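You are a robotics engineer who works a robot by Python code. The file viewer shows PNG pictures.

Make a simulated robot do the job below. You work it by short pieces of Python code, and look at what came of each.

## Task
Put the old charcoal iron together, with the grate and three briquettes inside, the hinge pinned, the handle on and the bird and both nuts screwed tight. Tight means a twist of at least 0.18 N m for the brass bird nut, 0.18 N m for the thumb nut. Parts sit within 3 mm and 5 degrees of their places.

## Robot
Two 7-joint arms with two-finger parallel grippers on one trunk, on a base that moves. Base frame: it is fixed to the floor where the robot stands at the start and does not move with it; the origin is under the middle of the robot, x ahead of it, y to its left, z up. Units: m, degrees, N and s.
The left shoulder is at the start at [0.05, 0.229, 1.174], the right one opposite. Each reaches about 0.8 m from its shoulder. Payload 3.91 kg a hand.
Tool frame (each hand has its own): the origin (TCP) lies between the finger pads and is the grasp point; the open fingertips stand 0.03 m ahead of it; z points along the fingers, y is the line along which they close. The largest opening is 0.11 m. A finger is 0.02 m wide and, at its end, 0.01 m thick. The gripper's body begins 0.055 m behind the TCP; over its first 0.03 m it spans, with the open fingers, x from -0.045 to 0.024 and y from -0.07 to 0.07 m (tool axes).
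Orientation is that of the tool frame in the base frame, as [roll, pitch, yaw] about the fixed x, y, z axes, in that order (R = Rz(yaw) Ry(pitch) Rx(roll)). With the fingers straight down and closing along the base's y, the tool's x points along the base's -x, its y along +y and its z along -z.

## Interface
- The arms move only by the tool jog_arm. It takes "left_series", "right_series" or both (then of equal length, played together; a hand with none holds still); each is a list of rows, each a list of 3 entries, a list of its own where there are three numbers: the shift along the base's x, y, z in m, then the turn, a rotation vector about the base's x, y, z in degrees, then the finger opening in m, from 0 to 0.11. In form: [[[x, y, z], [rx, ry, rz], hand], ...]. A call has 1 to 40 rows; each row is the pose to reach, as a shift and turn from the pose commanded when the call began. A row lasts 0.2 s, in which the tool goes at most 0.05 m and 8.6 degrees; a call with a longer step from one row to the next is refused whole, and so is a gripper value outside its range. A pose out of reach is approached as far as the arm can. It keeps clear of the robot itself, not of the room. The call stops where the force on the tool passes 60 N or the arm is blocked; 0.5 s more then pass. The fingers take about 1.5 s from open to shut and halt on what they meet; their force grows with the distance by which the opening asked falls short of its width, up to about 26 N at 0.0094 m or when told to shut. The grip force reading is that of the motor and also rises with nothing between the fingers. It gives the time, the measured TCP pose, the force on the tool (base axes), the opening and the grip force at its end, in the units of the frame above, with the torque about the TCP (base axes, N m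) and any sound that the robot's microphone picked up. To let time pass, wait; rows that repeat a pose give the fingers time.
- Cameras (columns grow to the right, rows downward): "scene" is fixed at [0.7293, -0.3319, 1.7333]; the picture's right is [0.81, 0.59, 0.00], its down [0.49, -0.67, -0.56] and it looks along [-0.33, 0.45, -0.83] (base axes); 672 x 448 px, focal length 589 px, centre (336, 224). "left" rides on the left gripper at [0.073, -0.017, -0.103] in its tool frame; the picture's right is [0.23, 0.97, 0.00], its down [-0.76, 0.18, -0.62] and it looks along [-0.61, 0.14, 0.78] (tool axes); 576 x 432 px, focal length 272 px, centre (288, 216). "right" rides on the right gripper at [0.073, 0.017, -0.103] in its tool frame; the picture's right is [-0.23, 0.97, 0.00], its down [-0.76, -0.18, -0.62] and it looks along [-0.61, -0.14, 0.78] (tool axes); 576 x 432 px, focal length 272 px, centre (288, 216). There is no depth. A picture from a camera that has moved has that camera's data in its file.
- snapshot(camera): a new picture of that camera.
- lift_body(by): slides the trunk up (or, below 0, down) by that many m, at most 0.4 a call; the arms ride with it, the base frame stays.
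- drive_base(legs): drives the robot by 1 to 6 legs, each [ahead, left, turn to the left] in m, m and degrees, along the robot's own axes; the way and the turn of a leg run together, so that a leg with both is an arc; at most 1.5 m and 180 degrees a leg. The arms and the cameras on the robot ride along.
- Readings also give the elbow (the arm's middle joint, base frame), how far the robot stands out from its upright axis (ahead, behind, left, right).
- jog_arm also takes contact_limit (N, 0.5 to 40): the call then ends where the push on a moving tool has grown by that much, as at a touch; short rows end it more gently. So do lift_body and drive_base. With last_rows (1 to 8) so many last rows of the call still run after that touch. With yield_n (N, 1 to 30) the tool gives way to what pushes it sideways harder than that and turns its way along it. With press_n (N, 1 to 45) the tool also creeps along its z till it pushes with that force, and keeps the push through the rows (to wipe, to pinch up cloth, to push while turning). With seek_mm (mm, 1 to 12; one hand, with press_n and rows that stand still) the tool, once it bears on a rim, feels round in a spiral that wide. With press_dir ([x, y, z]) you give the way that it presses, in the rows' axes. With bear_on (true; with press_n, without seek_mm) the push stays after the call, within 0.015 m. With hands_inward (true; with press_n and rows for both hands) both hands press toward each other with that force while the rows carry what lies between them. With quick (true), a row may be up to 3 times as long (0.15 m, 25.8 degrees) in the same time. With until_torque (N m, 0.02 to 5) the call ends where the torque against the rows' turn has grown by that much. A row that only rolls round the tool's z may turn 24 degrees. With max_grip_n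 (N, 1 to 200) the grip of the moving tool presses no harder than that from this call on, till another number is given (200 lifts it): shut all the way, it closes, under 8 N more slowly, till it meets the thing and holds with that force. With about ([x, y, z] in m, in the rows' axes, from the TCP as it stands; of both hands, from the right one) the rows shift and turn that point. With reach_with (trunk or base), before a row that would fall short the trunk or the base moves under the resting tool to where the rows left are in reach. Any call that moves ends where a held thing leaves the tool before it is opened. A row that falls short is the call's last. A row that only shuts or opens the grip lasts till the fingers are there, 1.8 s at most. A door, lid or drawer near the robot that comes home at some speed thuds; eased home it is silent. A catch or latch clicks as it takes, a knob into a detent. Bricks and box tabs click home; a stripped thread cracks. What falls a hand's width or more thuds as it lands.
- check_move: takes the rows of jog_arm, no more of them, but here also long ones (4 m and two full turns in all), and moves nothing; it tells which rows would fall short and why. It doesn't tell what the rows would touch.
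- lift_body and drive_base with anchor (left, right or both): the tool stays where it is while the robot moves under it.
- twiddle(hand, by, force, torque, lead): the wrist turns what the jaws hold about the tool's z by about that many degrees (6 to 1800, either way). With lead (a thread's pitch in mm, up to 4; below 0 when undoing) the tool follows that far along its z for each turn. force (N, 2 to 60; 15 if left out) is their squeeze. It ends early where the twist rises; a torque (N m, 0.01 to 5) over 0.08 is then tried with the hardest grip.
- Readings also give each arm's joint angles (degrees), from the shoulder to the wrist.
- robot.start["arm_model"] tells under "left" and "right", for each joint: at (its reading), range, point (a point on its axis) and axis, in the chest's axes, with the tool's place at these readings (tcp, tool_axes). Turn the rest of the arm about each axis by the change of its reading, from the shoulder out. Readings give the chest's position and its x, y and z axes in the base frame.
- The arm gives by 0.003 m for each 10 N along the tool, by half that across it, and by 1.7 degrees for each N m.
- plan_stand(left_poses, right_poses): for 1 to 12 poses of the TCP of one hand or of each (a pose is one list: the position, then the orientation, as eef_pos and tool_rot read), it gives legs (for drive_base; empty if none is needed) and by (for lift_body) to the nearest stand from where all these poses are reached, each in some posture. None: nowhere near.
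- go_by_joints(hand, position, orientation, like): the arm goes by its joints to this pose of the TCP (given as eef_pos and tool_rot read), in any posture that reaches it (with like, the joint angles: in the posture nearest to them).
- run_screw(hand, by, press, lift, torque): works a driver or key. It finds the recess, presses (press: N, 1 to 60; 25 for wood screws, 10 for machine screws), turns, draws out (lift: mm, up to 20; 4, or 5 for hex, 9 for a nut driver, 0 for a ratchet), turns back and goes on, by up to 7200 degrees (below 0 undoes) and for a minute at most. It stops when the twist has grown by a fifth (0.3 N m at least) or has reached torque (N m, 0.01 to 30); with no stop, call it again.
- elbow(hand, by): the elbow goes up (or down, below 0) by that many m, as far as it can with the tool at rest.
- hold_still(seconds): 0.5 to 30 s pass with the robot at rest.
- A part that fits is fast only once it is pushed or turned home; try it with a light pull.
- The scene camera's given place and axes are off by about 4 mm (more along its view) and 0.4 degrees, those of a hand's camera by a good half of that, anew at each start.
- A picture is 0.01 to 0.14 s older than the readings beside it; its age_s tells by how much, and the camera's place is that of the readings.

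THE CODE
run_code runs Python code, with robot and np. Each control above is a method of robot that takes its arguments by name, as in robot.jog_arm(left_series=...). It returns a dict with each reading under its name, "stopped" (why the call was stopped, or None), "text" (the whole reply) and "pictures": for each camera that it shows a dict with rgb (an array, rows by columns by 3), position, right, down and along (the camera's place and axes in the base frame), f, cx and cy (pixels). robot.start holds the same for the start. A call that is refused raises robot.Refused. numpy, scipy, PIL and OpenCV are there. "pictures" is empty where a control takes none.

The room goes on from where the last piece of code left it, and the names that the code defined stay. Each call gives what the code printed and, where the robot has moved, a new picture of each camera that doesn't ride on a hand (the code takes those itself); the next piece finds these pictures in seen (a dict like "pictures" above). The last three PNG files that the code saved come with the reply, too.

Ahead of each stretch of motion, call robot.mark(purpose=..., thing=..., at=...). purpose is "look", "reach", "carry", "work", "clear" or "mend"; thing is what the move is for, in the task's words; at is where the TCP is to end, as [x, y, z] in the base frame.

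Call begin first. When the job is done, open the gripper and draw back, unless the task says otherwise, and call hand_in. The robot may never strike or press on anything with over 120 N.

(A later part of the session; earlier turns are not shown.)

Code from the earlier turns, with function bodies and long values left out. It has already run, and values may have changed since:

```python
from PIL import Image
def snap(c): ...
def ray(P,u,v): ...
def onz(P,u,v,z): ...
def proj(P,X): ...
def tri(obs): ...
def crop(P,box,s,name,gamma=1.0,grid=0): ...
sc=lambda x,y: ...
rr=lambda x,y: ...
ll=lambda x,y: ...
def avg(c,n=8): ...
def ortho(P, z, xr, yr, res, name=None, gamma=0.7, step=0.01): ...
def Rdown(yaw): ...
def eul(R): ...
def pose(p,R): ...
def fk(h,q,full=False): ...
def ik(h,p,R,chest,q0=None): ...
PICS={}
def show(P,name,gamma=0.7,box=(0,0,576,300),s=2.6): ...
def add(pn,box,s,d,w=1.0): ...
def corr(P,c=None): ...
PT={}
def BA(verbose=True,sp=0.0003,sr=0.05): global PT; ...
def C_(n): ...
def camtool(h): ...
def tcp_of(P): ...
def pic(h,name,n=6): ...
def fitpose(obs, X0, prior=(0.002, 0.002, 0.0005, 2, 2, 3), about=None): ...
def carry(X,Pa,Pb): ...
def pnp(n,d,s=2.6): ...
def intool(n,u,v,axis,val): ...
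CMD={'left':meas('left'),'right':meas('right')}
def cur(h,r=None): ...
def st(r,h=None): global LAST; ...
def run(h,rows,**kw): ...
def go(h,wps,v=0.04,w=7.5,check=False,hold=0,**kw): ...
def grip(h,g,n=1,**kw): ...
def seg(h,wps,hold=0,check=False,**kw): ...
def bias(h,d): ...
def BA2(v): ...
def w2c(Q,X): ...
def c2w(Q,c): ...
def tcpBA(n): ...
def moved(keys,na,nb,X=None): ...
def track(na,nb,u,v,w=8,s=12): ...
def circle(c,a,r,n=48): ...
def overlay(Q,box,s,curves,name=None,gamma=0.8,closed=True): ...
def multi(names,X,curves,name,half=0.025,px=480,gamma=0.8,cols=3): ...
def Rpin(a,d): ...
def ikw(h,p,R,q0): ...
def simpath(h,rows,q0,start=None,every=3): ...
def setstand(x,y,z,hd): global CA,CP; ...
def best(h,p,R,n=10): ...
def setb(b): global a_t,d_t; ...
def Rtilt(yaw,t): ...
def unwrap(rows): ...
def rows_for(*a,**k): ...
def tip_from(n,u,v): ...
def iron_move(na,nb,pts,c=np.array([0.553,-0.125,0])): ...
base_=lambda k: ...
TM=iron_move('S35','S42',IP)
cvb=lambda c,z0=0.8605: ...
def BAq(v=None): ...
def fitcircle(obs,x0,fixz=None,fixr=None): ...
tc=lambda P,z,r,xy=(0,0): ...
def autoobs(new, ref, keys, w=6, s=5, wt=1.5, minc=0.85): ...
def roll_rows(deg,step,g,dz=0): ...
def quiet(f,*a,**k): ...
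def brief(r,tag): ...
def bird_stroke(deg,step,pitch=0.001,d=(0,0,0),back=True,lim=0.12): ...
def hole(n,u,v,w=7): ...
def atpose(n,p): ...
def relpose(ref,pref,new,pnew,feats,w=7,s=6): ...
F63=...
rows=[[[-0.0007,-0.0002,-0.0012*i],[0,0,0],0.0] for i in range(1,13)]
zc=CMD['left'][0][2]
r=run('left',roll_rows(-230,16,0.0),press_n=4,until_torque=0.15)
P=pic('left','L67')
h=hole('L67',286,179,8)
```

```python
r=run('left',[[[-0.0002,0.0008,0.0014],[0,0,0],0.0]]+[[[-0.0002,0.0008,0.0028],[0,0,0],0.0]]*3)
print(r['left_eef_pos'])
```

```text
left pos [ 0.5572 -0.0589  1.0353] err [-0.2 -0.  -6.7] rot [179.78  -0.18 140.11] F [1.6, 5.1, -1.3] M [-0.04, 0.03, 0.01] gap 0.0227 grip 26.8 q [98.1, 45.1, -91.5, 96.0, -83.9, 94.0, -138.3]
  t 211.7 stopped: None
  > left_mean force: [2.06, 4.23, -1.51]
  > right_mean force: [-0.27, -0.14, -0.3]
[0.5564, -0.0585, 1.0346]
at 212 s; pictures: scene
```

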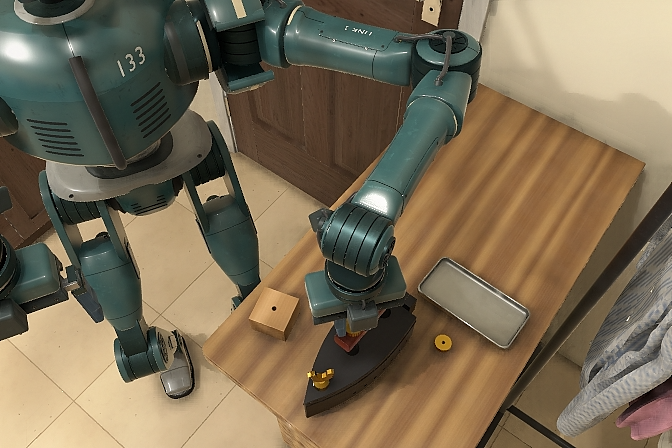

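```python
r=run('left',[[[0.0004,0.0008,0.0017],[0,0,0],0.0]]*3)
print(r['left_eef_pos'])
P=pic('left','L68');print([np.round(np.array(track('L67','L68',u/2.6,v/2.6,7,5))-[u/2.6,v/2.6,0],2) for u,v in [(1110,305),(1108,362),(565,485),(742,467),(1180,160)]])
```

```text
left pos [ 0.5581 -0.0581  1.0359] err [ 0.3 -0.  -7.8] rot [179.82  -0.29 140.08] F [-2.2, 2.0, -6.6] M [-0.04, -0.04, 0.01] gap 0.0227 grip 26.1 q [98.0, 45.2, -91.5, 96.0, -83.8, 94.0, -138.5]
  t 212.4 stopped: None
  > left_mean force: [-1.07, 1.94, -5.63]
  > right_mean force: [0.16, -0.02, 0.05]
[0.5565, -0.0585, 1.0346]
[array([0.5 , 0.25, 0.94]), array([ 0.25, -0.25,  0.99]), array([0.12, 0.25, 0.99]), array([-0.12,  0.  ,  1.  ]), array([-0.38, -0.62,  0.98])]
at 212 s; pictures: scene
```

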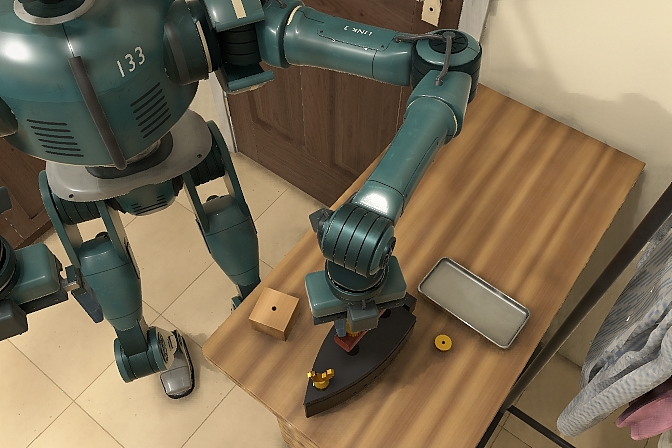

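```python
d=[-0.0002,-0.0008,-0.002]
rows=[[[0,0,-0.002],[0,0,0],0.0],[[0,0,-0.002],[0,0,0],0.034]]+[[d,x[1],0.034] for x in roll_rows(180,22.5,0.034)]
r=run('left',rows)
P=pic('left','L69');h=hole('L69',286,179,8);print(h,intool('L69',h[0],h[1],2,0.0212))
overlay(corr(P),(230,130,340,220),11,[tc(P,0.0212,0.013),tc(P,0.0212,0.0025),tc(P,0.0292,0.013)],'o.png',0.8)
print(r['left_eef_pos'])
```

```text
left pos [ 0.5589 -0.0609  1.0366] err [ 1.3 -2.  -5.1] rot [179.71   0.16 -40.08] F [0.7, 0.7, 0.4] M [-0.02, -0.01, -0.01] gap 0.0339 grip 0.0 q [102.4, 44.8, -97.3, 95.5, -80.9, 90.5, 40.7]
  t 215.1 stopped: None
(np.float64(283.65301483744315), np.float64(180.13782883278336), np.float64(9.025180081575726)) [-0.0009 -0.0011  0.0212]
[0.5579, -0.0612, 1.0357]
at 215 s; pictures: scene, o.png
```

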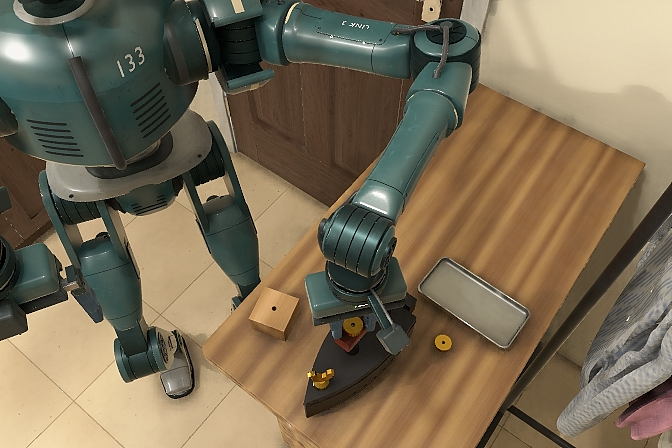

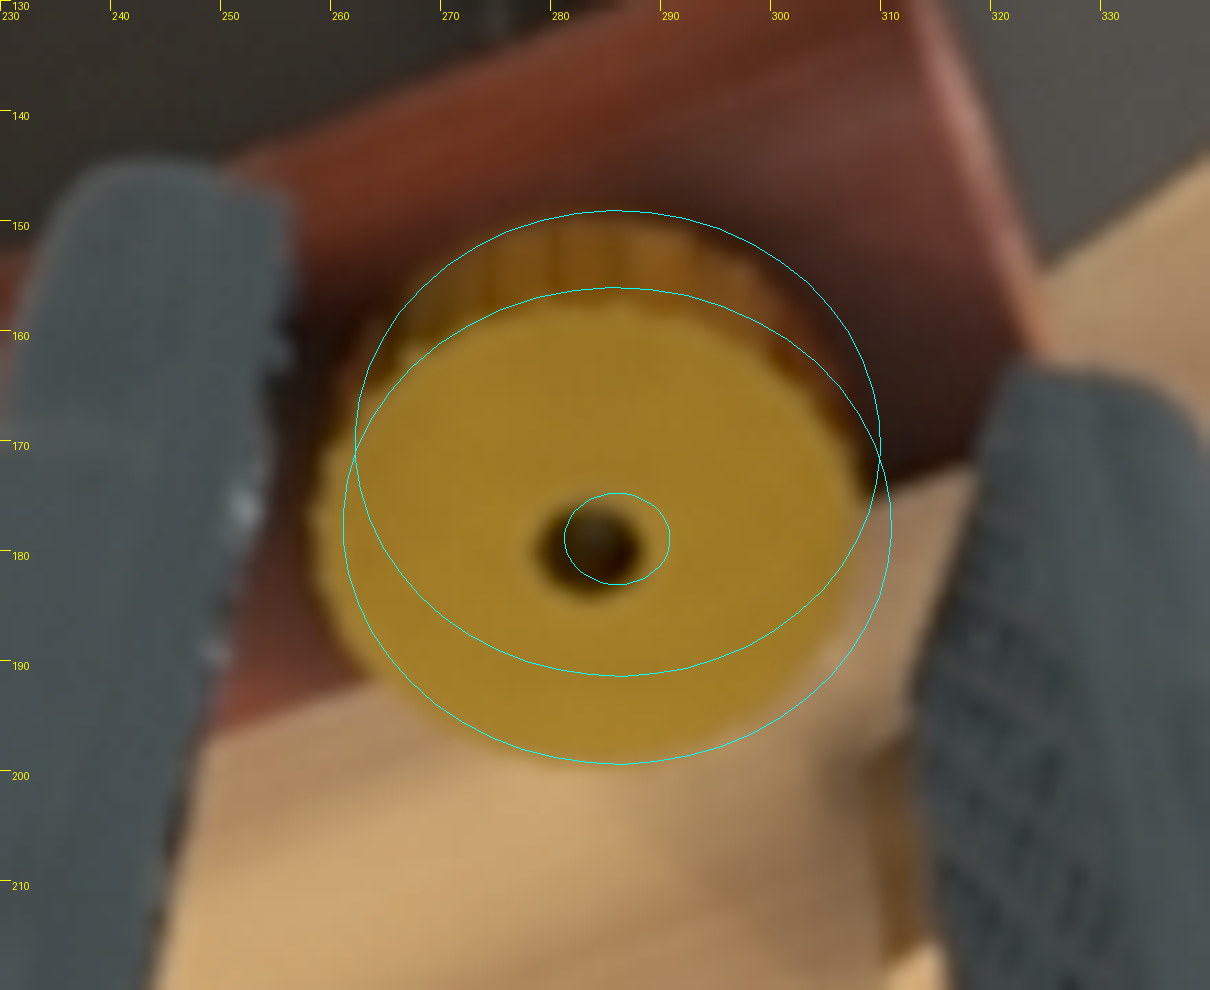

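```python
d=[-0.0003,0.0012,-0.0008]
r=run('left',[[d,[0,0,0],0.03],[d,[0,0,0],0.019]])
P=pic('left','L70');h=hole('L70',286,179,8);print(h,intool('L70',h[0],h[1],2,0.0212))
assert np.linalg.norm(r['left_force'][:2])<6
r=robot.twiddle(hand='left',by=1800,force=15,torque=0.27,lead=1.0);st(r,'left');print(r['text'])
P=pic('left','L71');show(P,'l71.png');h=hole('L71',286,179,8);print(h,intool('L71',h[0],h[1],2,0.0212))
```

```text
left pos [ 0.5575 -0.0594  1.0354] err [ 0.2 -1.7 -5.5] rot [179.8    0.12 -39.99] F [0.8, 0.5, 1.2] M [-0.01, -0.06, 0.03] gap 0.0232 grip 11.4 q [102.3, 45.0, -97.3, 95.8, -81.0, 90.6, 40.8]
  t 215.7 stopped: None
(np.float64(285.64672337423536), np.float64(179.34754570959228), np.float64(9.17242611138998)) [-0.0002 -0.0002  0.0212]
left pos [ 0.5577 -0.0587  1.0344] err [ 0.4 -1.  -6.5] rot [179.75  -0.04 174.93] F [-0.1, -0.5, -0.3] M [-0.01, 0.04, -0.02] gap 0.0369 grip 0.1 q [81.1, 43.0, -68.3, 95.8, -95.1, 106.3, -103.6]
  t 270.9 stopped: the twist at the wrist rose to the torque asked for
  > left_mean force: [0.38, 0.0, -0.43]
  > right_mean force: [-0.07, -0.11, -0.13]
  > fingers rolled: 1247.0
  > strokes: 10
  > stopped: the twist at the wrist rose to the torque asked for
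t: 270.9
left_eef_pos: [0.5587, -0.061, 1.0331]
left_tool_rot: [179.7, -0.1, 175.0]
left_force: [-0.1, -0.5, -0.3]
left_mean force: [0.38, 0.0, -0.43]
left_moment: [-0.01, 0.04, -0.02]
left_finger_gap: 0.0369
left_gripper_force: 0.1
left_joint angles: [81.1, 43.0, -68.3, 95.8, -95.1, 106.3, -103.6]
left_elbow: [0.4941, 0.2234, 1.1402]
right_eef_pos: [0.3061, -0.3115, 1.142]
right_tool_rot: [179.9, 0.0, 149.3]
right_force: [0.3, 0.3, 0.3]
right_mean force: [-0.07, -0.11, -0.13]
right_moment: [-0.02, 0.0, 0.0]
right_finger_gap: 0.1099
right_gripper_force: 0.1
right_joint angles: [100.5, 35.9, -72.4, 107.1, -74.0, 109.7, -104.5]
right_elbow: [0.0925, -0.4973, 1.2256]
trunk travel left (down, up): [-0.392, 0.111]
robot x, y, heading: [0.0324, 0.0004, -30.5]
stands out: [0.534, 0.295, 0.498, 0.461]
chest position: [0.0313, 0.0002, 1.1716]
chest axes: [[0.8608, -0.509, 0.0], [0.509, 0.8608, 0.0], [0.0, 0.0, 1.0]]
fingers rolled: 1247.0
strokes: 10
stopped: the twist at the wrist rose to the torque asked for
(np.float64(286.20680214502687), np.float64(177.26525073395896), np.float64(9.237271074567872)) [ 0.001  -0.0002  0.0212]
at 271 s; pictures: scene, l71.png
```

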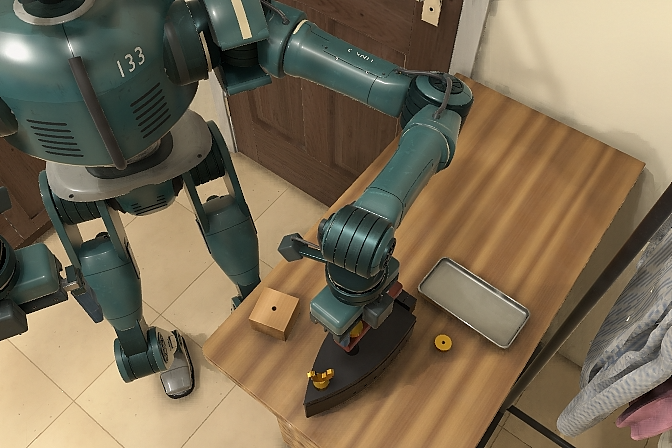

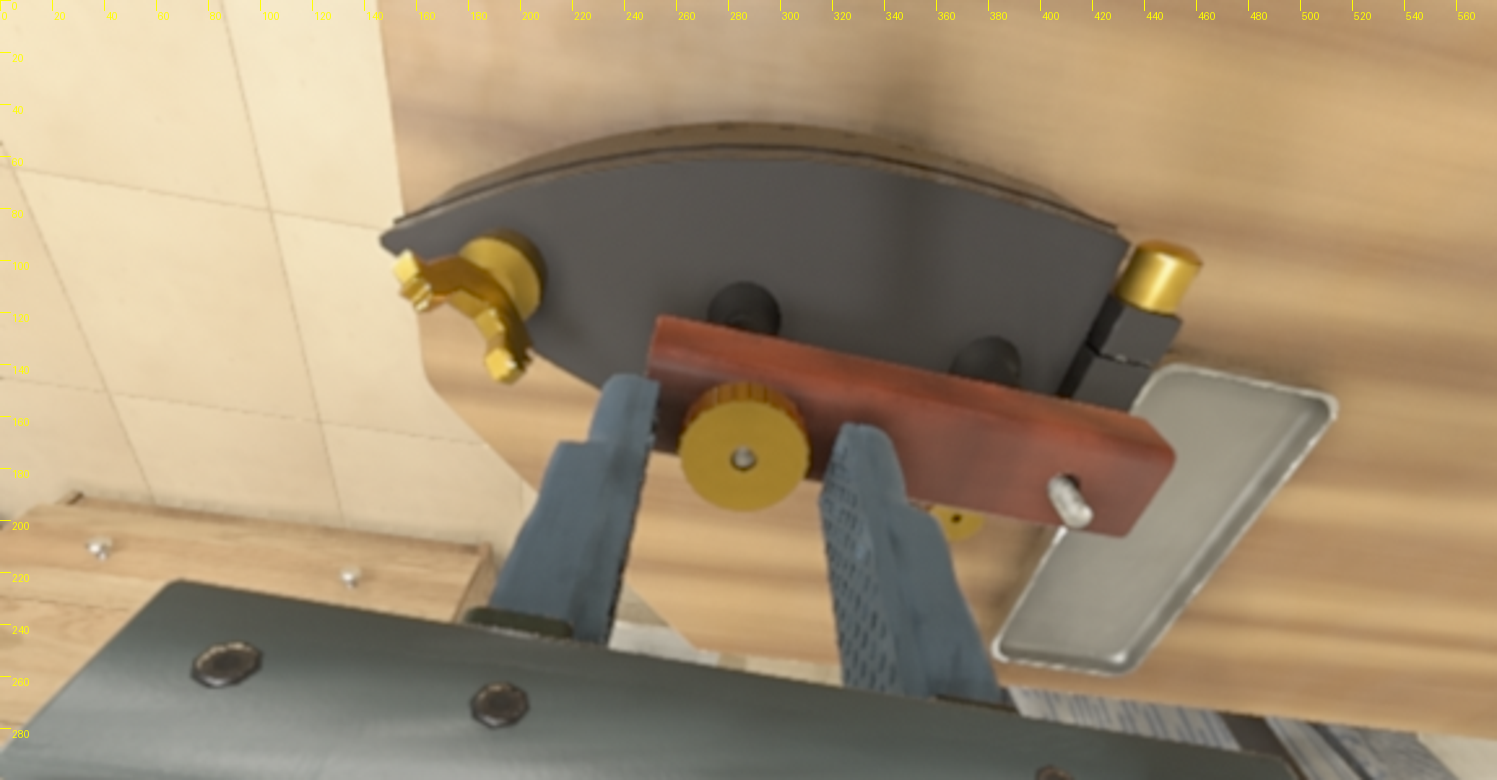

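```python
CMD['left']=(np.array([0.5577,-0.0593,1.0337]),Rdown(-5))
r=grip('left',0.0,2)
rows=roll_rows(-2.4,0.8,0.0);rows+=[rows[-1]]*2
r=run('left',rows,until_torque=0.42)
```

```text
left pos [ 0.5577 -0.0588  1.0344] err [-0.   0.5  0.7] rot [179.76  -0.04 174.95] F [-0.6, -0.2, 0.7] M [0.03, -0.03, 0.0] gap 0.023 grip 25.9 q [81.1, 43.0, -68.3, 95.8, -95.1, 106.3, -103.6]
  t 271.7 stopped: None
  > left_mean force: [-0.24, -0.33, -0.2]
  > right_mean force: [-0.08, -0.17, 0.26]
left pos [ 0.5572 -0.06    1.0328] err [-0.5 -0.7 -0.9] rot [179.66   0.09 172.72] F [2.3, 1.0, 0.3] M [-0.13, -0.01, 0.19] gap 0.023 grip 26.0 q [85.1, 43.9, -73.9, 95.9, -92.4, 103.3, -105.4]
  t 273.6 stopped: None
  > left_mean force: [2.58, 1.71, -0.02]
  > right_mean force: [0.06, 0.11, -0.22]
at 274 s; pictures: scene
```

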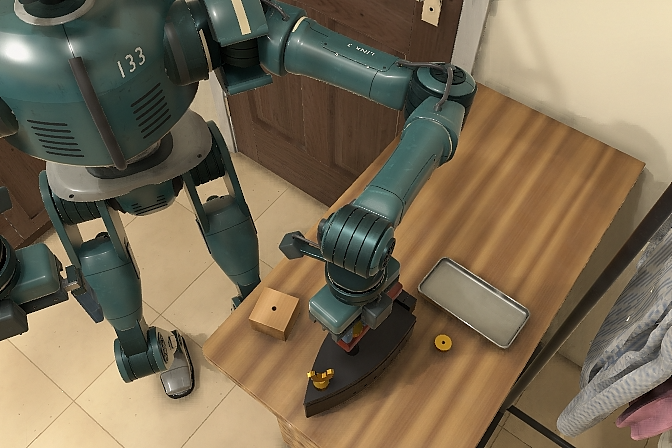

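```python
P=pic('left','L72')
rows=roll_rows(-7,1.4,0.0);rows+=[rows[-1]]*1
r=run('left',rows,until_torque=0.2)
P=pic('left','L73')
a=crop(PICS['L72'],(250,135,325,205),10,'/tmp/a.bmp',0.7);b=crop(P,(250,135,325,205),10,'/tmp/b.bmp',0.7)
im=Image.new('RGB',(a.width*2,a.height));im.paste(a,(0,0));im.paste(b,(a.width,0));im.save('cmp.png')
```

```text
left pos [ 0.5579 -0.0594  1.0328] err [0. 0. 0.] rot [179.71   0.05 170.65] F [0.0, -0.9, 0.4] M [0.02, 0.0, -0.05] gap 0.0231 grip 26.2 q [85.1, 44.0, -73.8, 96.0, -92.4, 103.3, -107.5]
  t 274.7 stopped: stopped in row 3 (left hand): the torque grew by the amount asked; the commanded pose is now the measured one
at 275 s; pictures: scene, cmp.png
```

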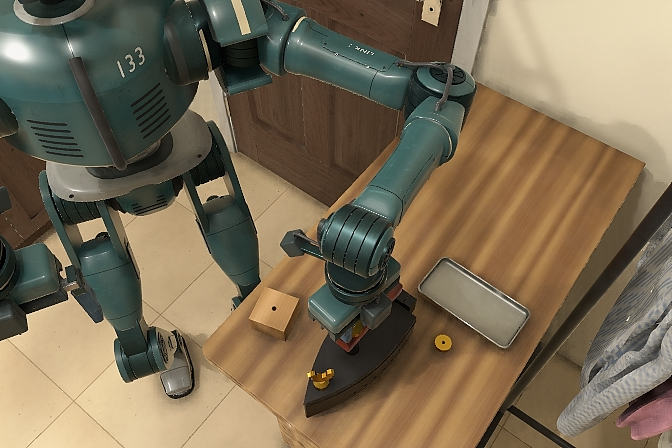

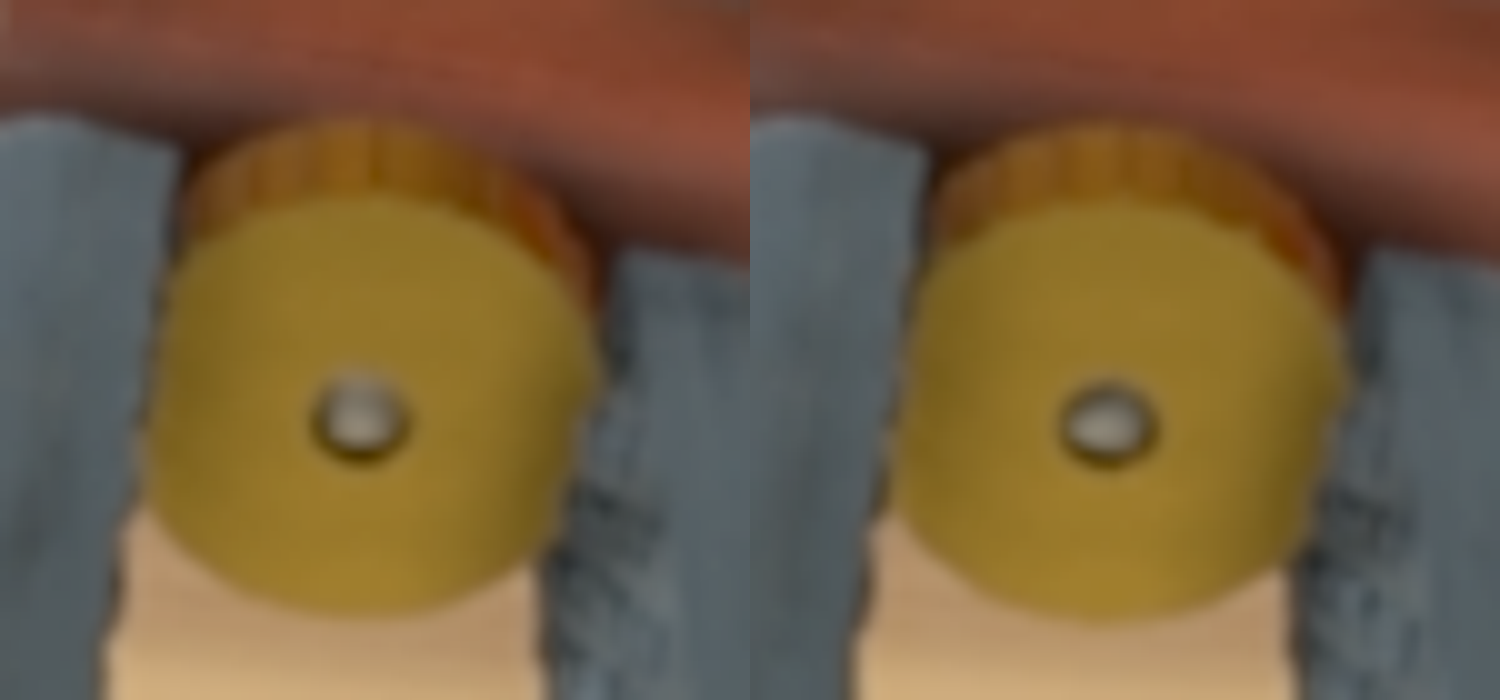

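```python
Q=C_('S0')
for uv in [(419,289),(460,319),(503,348)]: print(onz(Q,*uv,0.873))
for uv in [(416,299),(409,310)]: print(onz(Q,*uv,0.945))
p0=CMD['left'][0];print(p0,eul(CMD['left'][1]))
wps=[(p0+[0,0,0.02],Rdown(0),0.04),((0.60,-0.02,1.062),Rdown(80),0.04),((0.654,0.052,1.0),Rdown(165),0.04),((0.654,0.052,0.965),Rdown(180),0.04),((0.6539,0.0519,0.915),Rdown(180),0.04)]
go('left',wps,w=8.2,check=True)
```

```text
[0.575  0.1084 0.873 ]
[0.6555 0.1012 0.873 ]
[0.7329 0.0978 0.873 ]
[0.5928 0.055  0.945 ]
[0.5939 0.0338 0.945 ]
[ 0.5579 -0.0594  1.0328] [179.70555705209404, 0.04685446828386684, 170.64905490823372]
26 every row is in reach
at 275 s; pictures: scene
```

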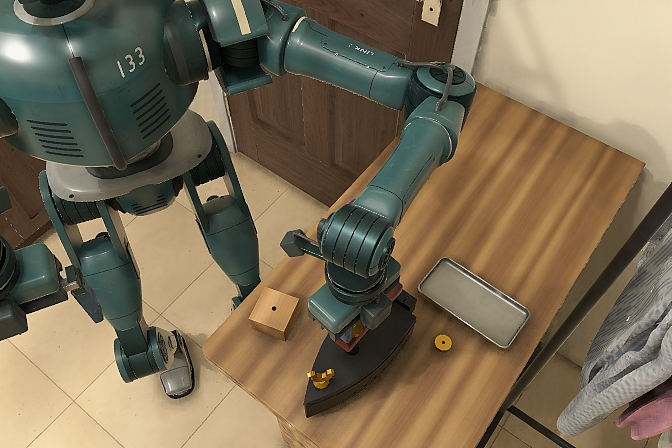

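```python
robot.mark(purpose='clear',thing='thumb nut',at=[0.558,-0.059,1.053])
r=grip('left',0.036,1)
robot.mark(purpose='reach',thing='second thumb nut',at=[0.6539,0.0519,0.8938])
r=go('left',wps,w=8.2)
P=pic('left','L74');show(P,'l74.png')
u,v=proj(corr(P),P['tp']+P['tR'].apply([0,0,0.0424]));h=hole('L74',u,v,8);print(u,v,h)
for z in (0.041,0.0424,0.044): print(intool('L74',h[0],h[1],2,z))
print(r['left_eef_pos'],P['tp'])
overlay(corr(P),(250,120,330,195),12,[tc(P,0.0424,0.013),tc(P,0.0424,0.0025),tc(P,0.0504,0.013)],'o.png',0.8)
```

```text
left pos [ 0.5578 -0.0594  1.0328] err [-0.1  0.  -0. ] rot [179.71   0.04 170.65] F [0.5, 0.6, -0.7] M [0.01, -0.02, -0.02] gap 0.036 grip 0.0 q [85.1, 44.0, -73.8, 96.0, -92.4, 103.3, -107.5]
  t 275.3 stopped: None
  > left_mean force: [0.16, -0.1, 0.04]
  > right_mean force: [0.12, -0.44, -0.21]
left pos [0.6546 0.0506 0.9151] err [ 0.7 -1.3  0.1] rot [179.99   0.04   0.16] F [-0.2, -0.6, 0.5] M [0.03, 0.01, 0.0] gap 0.0399 grip 0.1 q [73.5, 55.7, -77.5, 82.7, -99.0, 87.7, 56.8]
  t 281.0 stopped: None
286.27070686417045 160.259807462048 (np.float64(284.2690459878294), np.float64(160.0550774343426), np.float64(8.354258169763076))
[ 0.0006 -0.0013  0.041 ]
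[-0.0001 -0.0012  0.0424]
[-0.0009 -0.001   0.044 ]
[0.6537, 0.0497, 0.9151] [0.6546 0.0506 0.9151]
at 281 s; pictures: scene, l74.png, o.png
```

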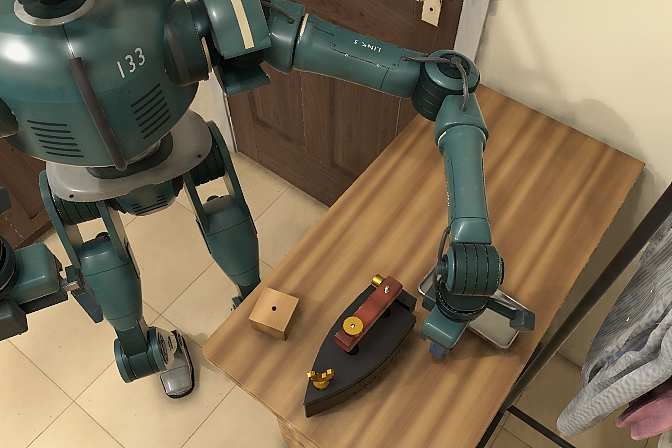

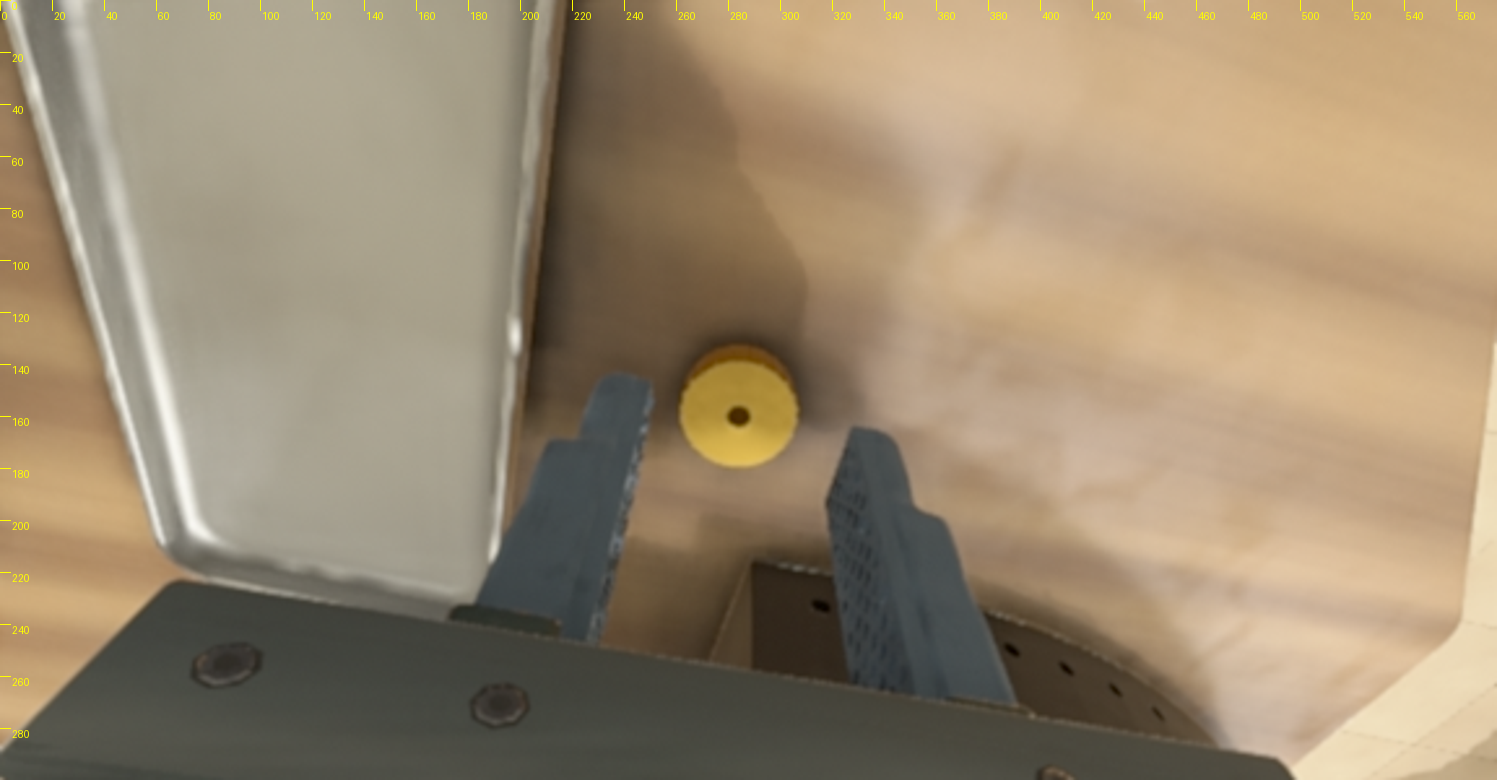

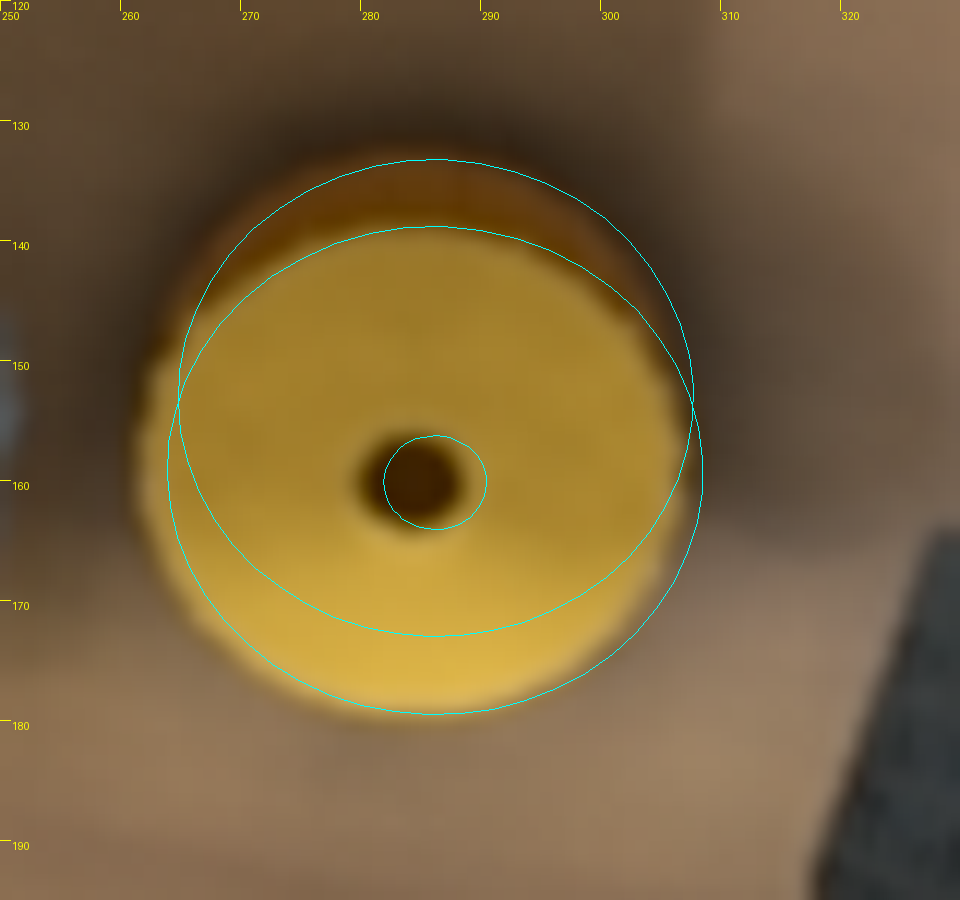

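```python
S=pic('scene','S74')
bias('left',[0.0,-0.0009,0.0])
r=go('left',[((0.6539,0.0519,0.8938),None)],v=0.012)
P=pic('left','L75');h=hole('L75',286,179,8);print(h)
for z in (0.020,0.0212,0.0224): print(intool('L75',h[0],h[1],2,z))
overlay(corr(P),(230,130,340,220),10,[tc(P,0.0212,0.013),tc(P,0.0212,0.0025),tc(P,0.0292,0.013)],'o.png',0.8)
Q=C_('S0')
pts=[TM(PT['S2']),onz(Q,377,280,0.94),onz(Q,416,299,0.945),onz(Q,307,417,0.8605),onz(Q,309,374,0.975),onz(Q,330,371,0.975),onz(Q,321,386,0.935),onz(Q,415,318,0.93)]
TM2=iron_move('S60','S74',pts);print(TM2(TM(PT['S2'])),TM2(TM(PT['S1'])))
```

```text
left pos [0.6533 0.0534 0.8948] err [-0.6  1.5  1. ] rot [-179.99    0.21    0.16] F [0.9, 0.2, -0.8] M [0.01, -0.02, 0.03] gap 0.0399 grip 0.1 q [71.4, 55.5, -78.0, 81.8, -99.8, 85.2, 56.4]
  t 281.9 stopped: None
(np.float64(287.5411636707764), np.float64(179.0210918178686), np.float64(9.124686859337414))
[0.0009 0.0006 0.02  ]
[0.0002 0.0007 0.0212]
[-0.0005  0.0009  0.0224]
move [-0.09 -0.08] -0.03 [ 0.1  0.  -0.   0.  -0.  -0.1  0.   0.   0.   0.  -0.1  0.  -0.1  0.   0.1 -0.1]
[0.5632 0.0152 1.0081] [ 0.5575 -0.0595  1.0093]
at 282 s; pictures: scene, o.png
```

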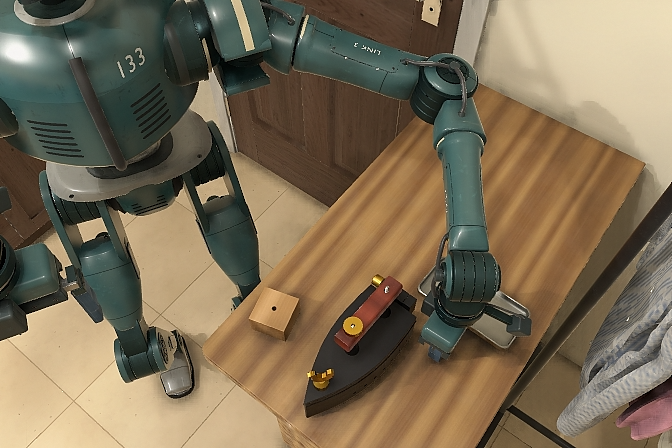

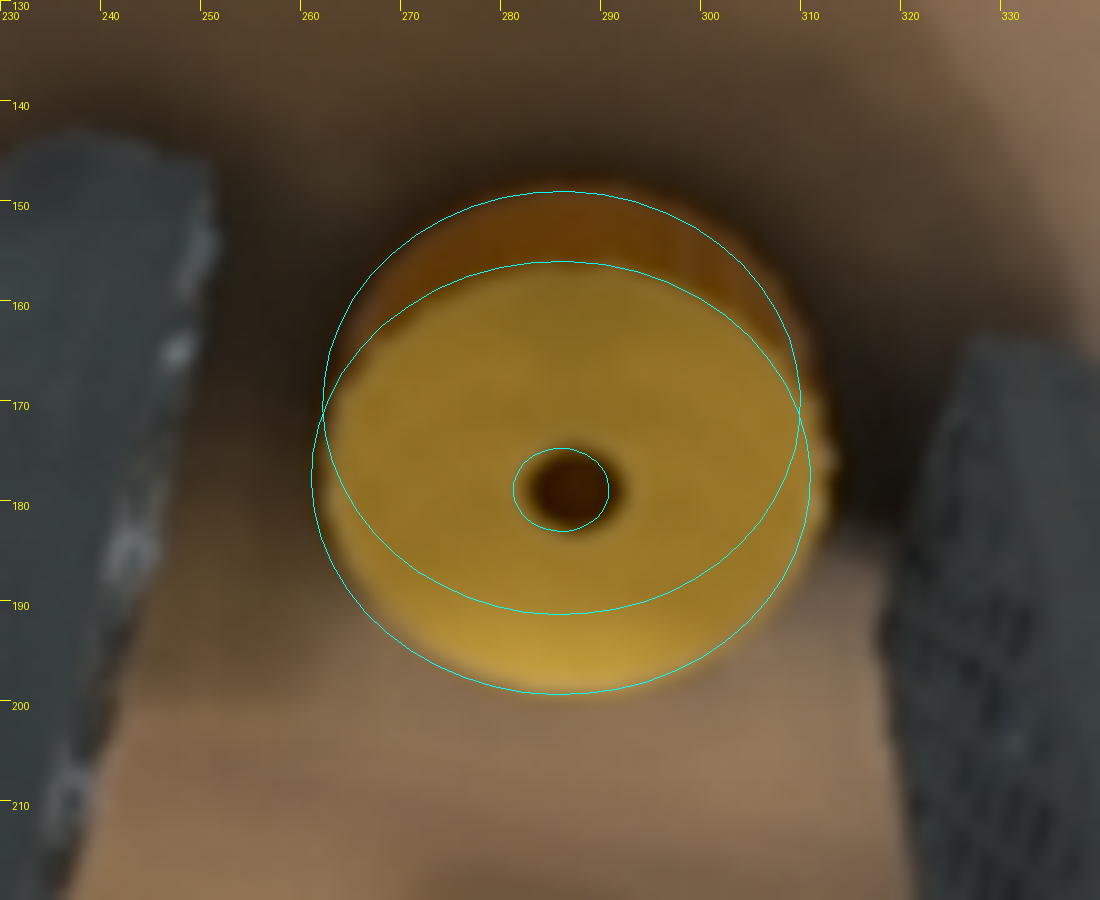

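```python
r=grip('left',0.0,2)
assert r['left_gripper_force']>20 and 0.022<r['left_finger_gap']<0.028
bias('left',[0.0,0.0009,0.0])
robot.mark(purpose='carry',thing='second thumb nut',at=[0.5632,0.0152,1.039])
r=go('left',[((0.6539,0.0519,0.97),None),((0.645,0.048,1.035),Rdown(187)),((0.60,0.030,1.078),Rdown(195)),((0.5632,0.0152,1.076),Rdown(200))])
P=pic('left','L76');show(P,'l76.png');h=hole('L76',286,179,8);print(h,intool('L76',h[0],h[1],2,0.0212))
overlay(corr(P),(250,115,330,185),14,[tc(P,0.0655,0.0025),tc(P,0.077,0.0025)],'o.png',0.8);print(r['left_eef_pos'])
```

```text
left pos [0.653  0.0534 0.8948] err [-0.9  1.5  1. ] rot [-179.99    0.19    0.15] F [0.7, -1.4, -0.3] M [-0.01, 0.04, 0.01] gap 0.0242 grip 25.6 q [71.4, 55.5, -78.0, 81.9, -99.8, 85.2, 56.4]
  t 282.9 stopped: None
  > left_mean force: [-0.08, 0.1, 0.42]
  > right_mean force: [-0.19, -0.14, -0.04]
left pos [0.5645 0.0136 1.0768] err [ 1.3 -1.6  0.8] rot [-179.9     0.36   20.09] F [0.8, -1.2, -0.4] M [0.0, 0.0, 0.01] gap 0.0242 grip 25.6 q [91.7, 56.1, -75.0, 101.3, -85.4, 106.0, 96.7]
  t 285.1 stopped: None
(np.float64(285.9810841239475), np.float64(178.22157829968222), np.float64(8.868264253997589)) [ 0.0005 -0.0002  0.0212]
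[0.5631, 0.0139, 1.0765]
at 285 s; pictures: scene, l76.png, o.png
```

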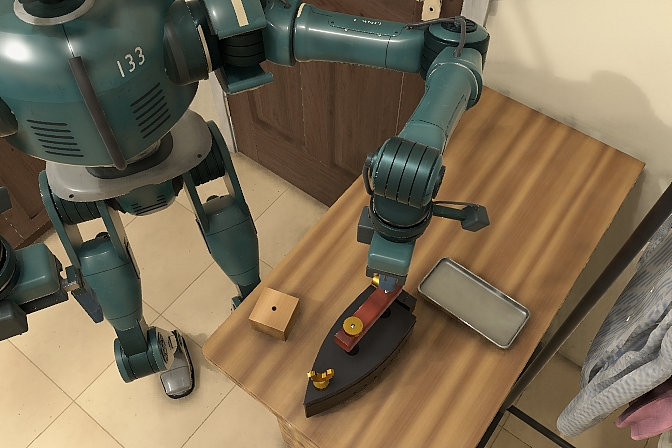

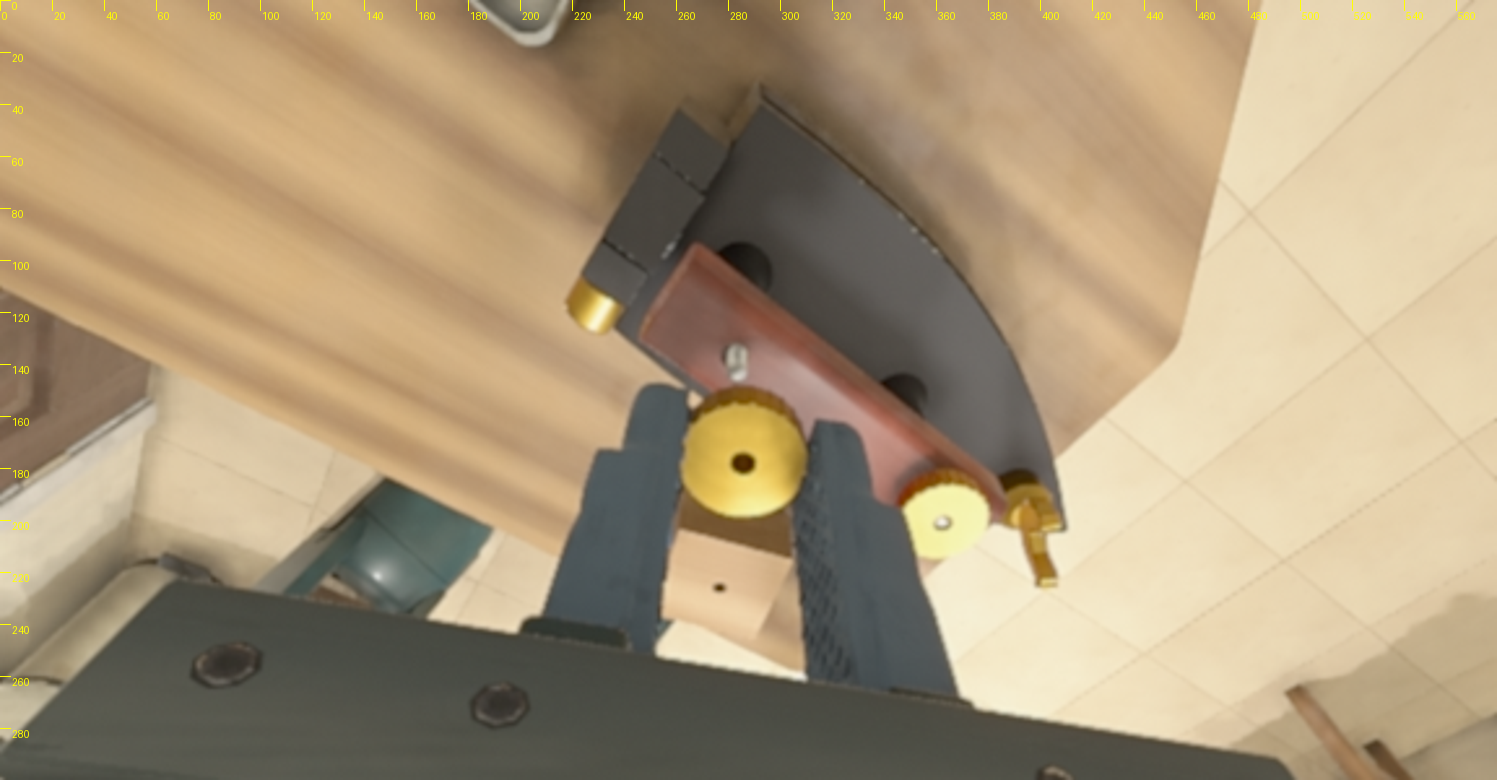

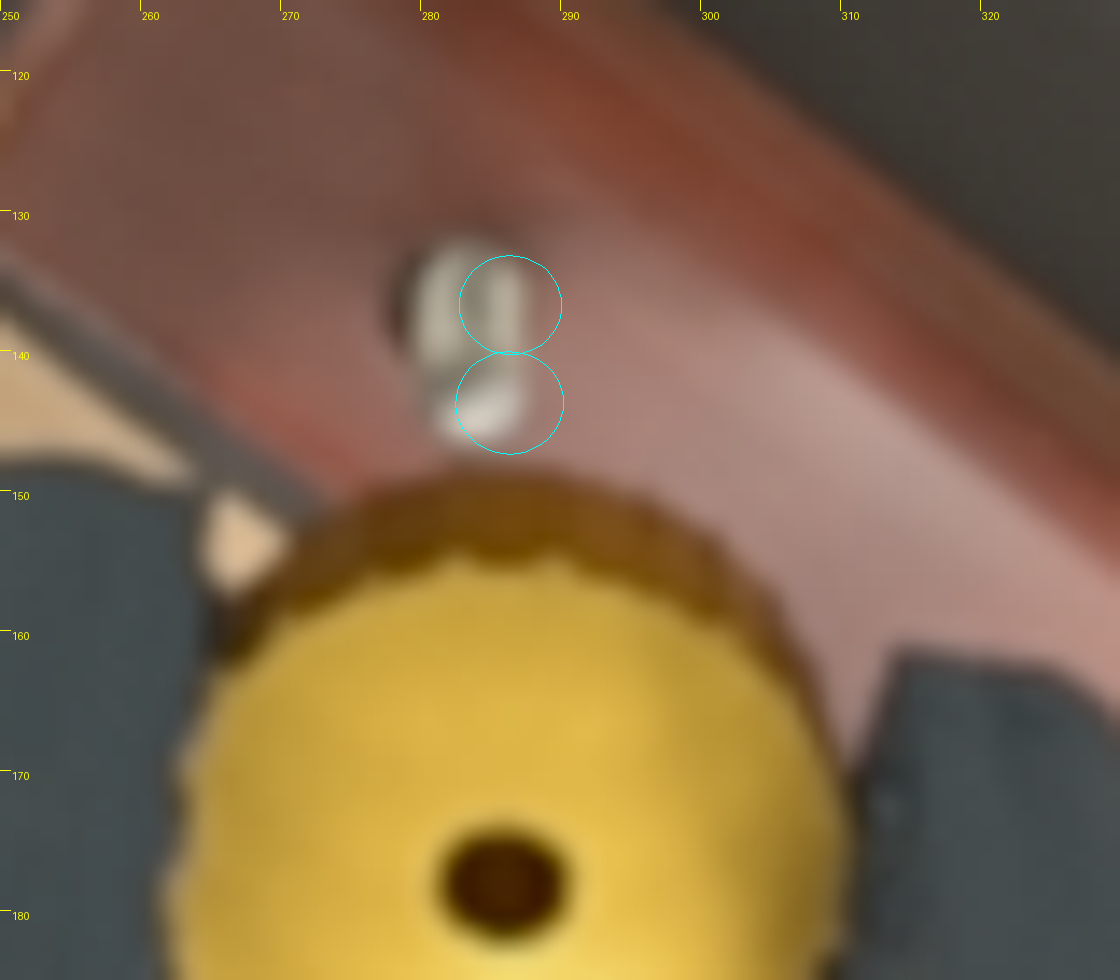

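```python
p63=np.array([0.5577,-0.0593,1.076]);p76=np.array([0.5632,0.0152,1.076])
nb=np.array([0.5577+0.00074,-0.0593-0.00011,1.04])+PICS['L66']['tR'].apply([-0.00025,-0.0002,0.033]);print('nut1 bottom',nb)
for z in (1.009,1.010,1.011,1.012):
    a=onz(atpose('L76',p76),283.6,143.0,z);b=onz(atpose('L76',p76),942.5/2.6,522/2.6,z)
    print(z,onz(atpose('L63',p63),286.4,143.1,z),a,b,np.linalg.norm(a-b))
print(PICS['L76']['tR'].apply([0.0005,-0.0002,0.033]))
```

```text
nut1 bottom [ 0.5581 -0.0593  1.007 ]
1.009 [ 0.5573 -0.0595  1.009 ] [0.5617 0.0166 1.009 ] [ 0.5558 -0.0586  1.009 ] 0.07544931661534736
1.01 [ 0.5578 -0.0593  1.01  ] [0.562  0.0169 1.01  ] [ 0.5562 -0.0579  1.01  ] 0.07500141198620847
1.011 [ 0.5582 -0.0592  1.011 ] [0.5624 0.0171 1.011 ] [ 0.5566 -0.0572  1.011 ] 0.07455350735706966
1.012 [ 0.5586 -0.059   1.012 ] [0.5628 0.0173 1.012 ] [ 0.557  -0.0566  1.012 ] 0.07410560272793072
[ 0.0002  0.0003 -0.033 ]
at 285 s; pictures: none, as the robot has not moved
```

```python
tg=np.array([0.5619,0.0167,1.047])
r=go('left',[(tg+[0,-0.0004,0],None)],v=0.015)
P=pic('left','L77');show(P,'l77.png')
F76=[(942.5/2.6,522/2.6,1.0103),(697/2.6,245/2.6,0.985),(682/2.6,108/2.6,0.94),(762/2.6,95/2.6,0.925),(595/2.6,305/2.6,0.935),(1047/2.6,580/2.6,0.973),(1018/2.6,476/2.6,0.931),(750/2.6,248/2.6,0.9297),(905/2.6,378/2.6,0.9297),(610/2.6,240/2.6,0.944)]
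d=relpose('L76',p76,'L77',tg,F76)
```

```text
left pos [0.5606 0.0164 1.0473] err [-1.3  0.1  0.3] rot [179.96   0.04  20.11] F [-0.1, -1.2, -0.3] M [-0.01, 0.01, -0.02] gap 0.0242 grip 25.9 q [88.4, 57.7, -76.1, 103.8, -87.9, 102.4, 96.9]
  t 286.2 stopped: None
    [ 0.5563 -0.0577  1.0103] 2.62 0.0 0.94
    [0.5757 0.0385 0.985 ] 2.12 -0.75 0.98
    [0.5934 0.0571 0.94  ] 2.38 -0.38 0.99
    [0.6074 0.0389 0.925 ] 1.0 -0.88 0.87
    [0.527  0.0533 0.935 ] 1.62 0.38 1.0
    [ 0.5428 -0.1346  0.973 ] 2.5 0.62 0.99
    [ 0.5575 -0.1208  0.931 ] 3.75 0.38 0.96
    [0.5703 0.0186 0.9297] 2.0 -0.38 0.99
    [ 0.564  -0.0547  0.9297] 1.0 0.12 0.98
    [0.5515 0.0583 0.944 ] 1.62 -0.25 0.99
off mm [-1.23  0.97 -1.08] [ 0.1  0.5  0.3  0.5 -0.3 -0.3 -0.1 -0.5 -0.2 -0.2 -1.7 -0.1 -0.1  0.2  1.  -0.1  0.1 -0.  -0.1  0.1 -0.1]
at 286 s; pictures: scene, l77.png
```

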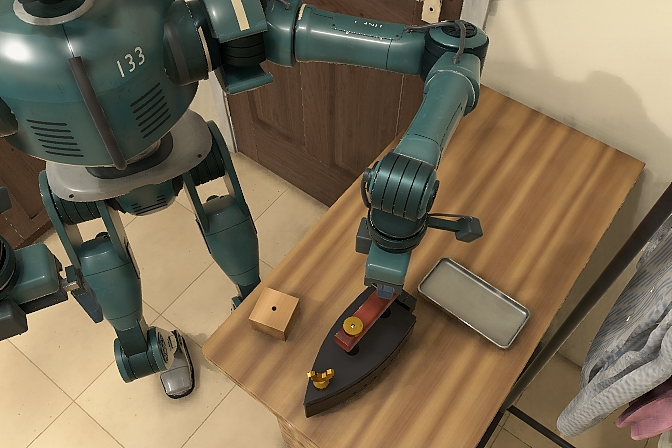

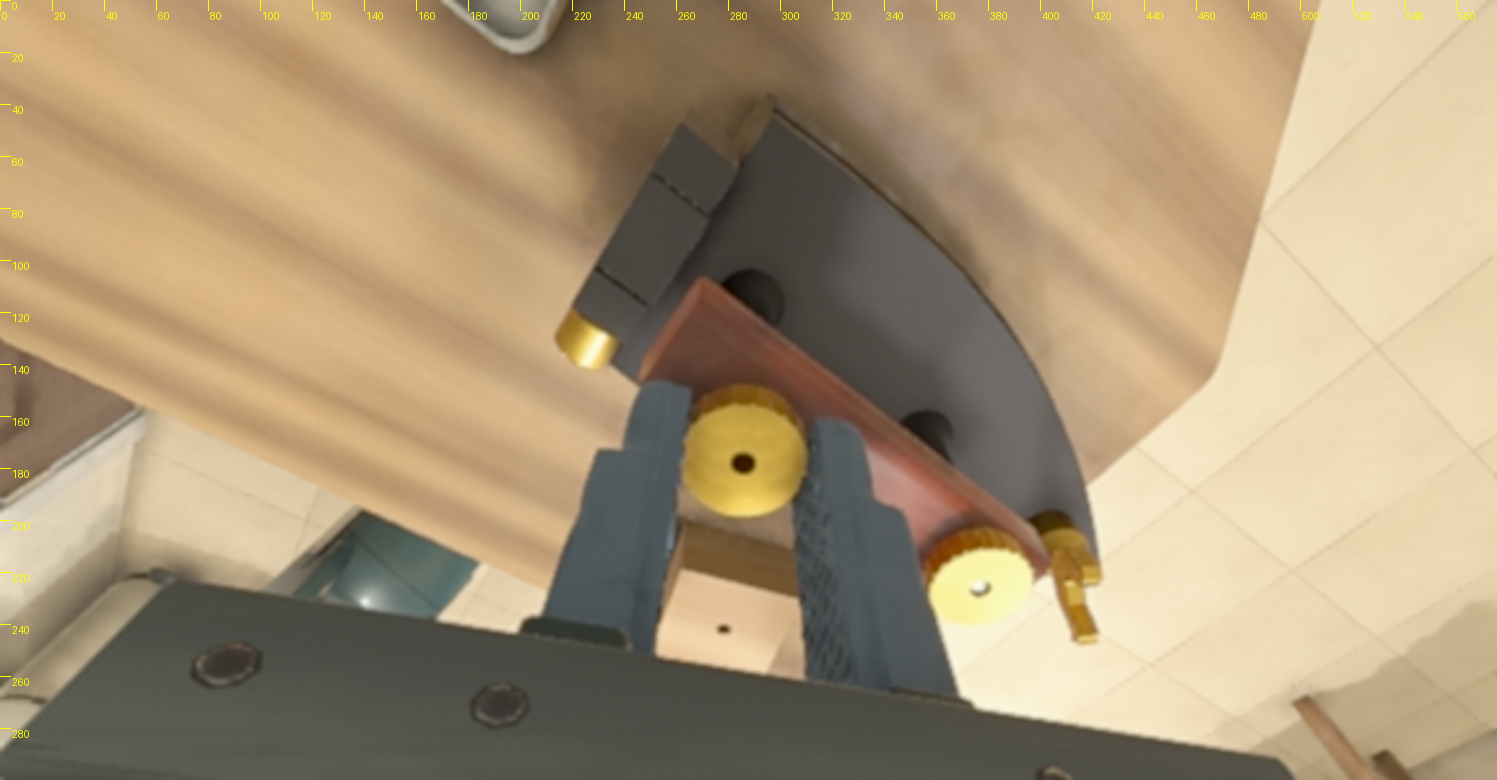

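```python
dx,dy=0.0012,-0.0010
rows=[[[dx,dy,0],[0,0,0],0.0]]+[[[dx,dy,-0.0012*i],[0,0,0],0.0] for i in range(1,13)]
r=run('left',rows,contact_limit=3)
P=pic('left','L78');h=hole('L78',286,179,8);print(h,intool('L78',h[0],h[1],2,0.0212))
zc=CMD['left'][0][2];print(zc)
d=relpose('L76',p76,'L78',[tg[0],tg[1],zc],F76)
```

```text
left pos [0.5625 0.0148 1.0363] err [-0.6 -0.5  0. ] rot [-179.87    0.18   20.15] F [-2.1, 2.3, -0.4] M [0.05, 0.07, 0.02] gap 0.0242 grip 26.3 q [87.2, 57.5, -76.6, 103.6, -88.8, 101.3, 96.7]
  t 289.2 stopped: stopped in row 13 (left hand): the force on the tool changed by as much as was asked; the commanded pose now lies on the row's line, as far along as the tool got
(np.float64(285.97361951892503), np.float64(178.23415218905703), np.float64(8.911682011449578)) [ 0.0005 -0.0002  0.0212]
1.0362851862031586
    [ 0.5563 -0.0577  1.0103] 0.5 0.12 0.96
    [0.5757 0.0385 0.985 ] -0.25 -1.0 0.98
    [0.5934 0.0571 0.94  ] 0.0 -0.62 0.99
    [0.6074 0.0389 0.925 ] -0.62 -0.75 0.9
    [0.527  0.0533 0.935 ] 0.0 0.62 0.99
    [ 0.5428 -0.1346  0.973 ] 1.0 0.88 0.96
    [ 0.5575 -0.1208  0.931 ] 1.62 1.0 0.96
    [0.5703 0.0186 0.9297] 0.38 -0.25 0.99
    [ 0.564  -0.0547  0.9297] 0.5 0.12 0.96
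    [0.5515 0.0583 0.944 ] -0.12 -0.25 0.99
off mm [-0.51 -0.21 -1.24] [ 0.4  0.6  0.3  0.7 -0.  -0.1  0.9  0.  -0.3 -0.7 -0.1 -0.3 -0.9 -0.7 -0.2  0.   0.   0.  -0.1  0.  -0.1 -0.  -0.1]
at 289 s; pictures: scene
```

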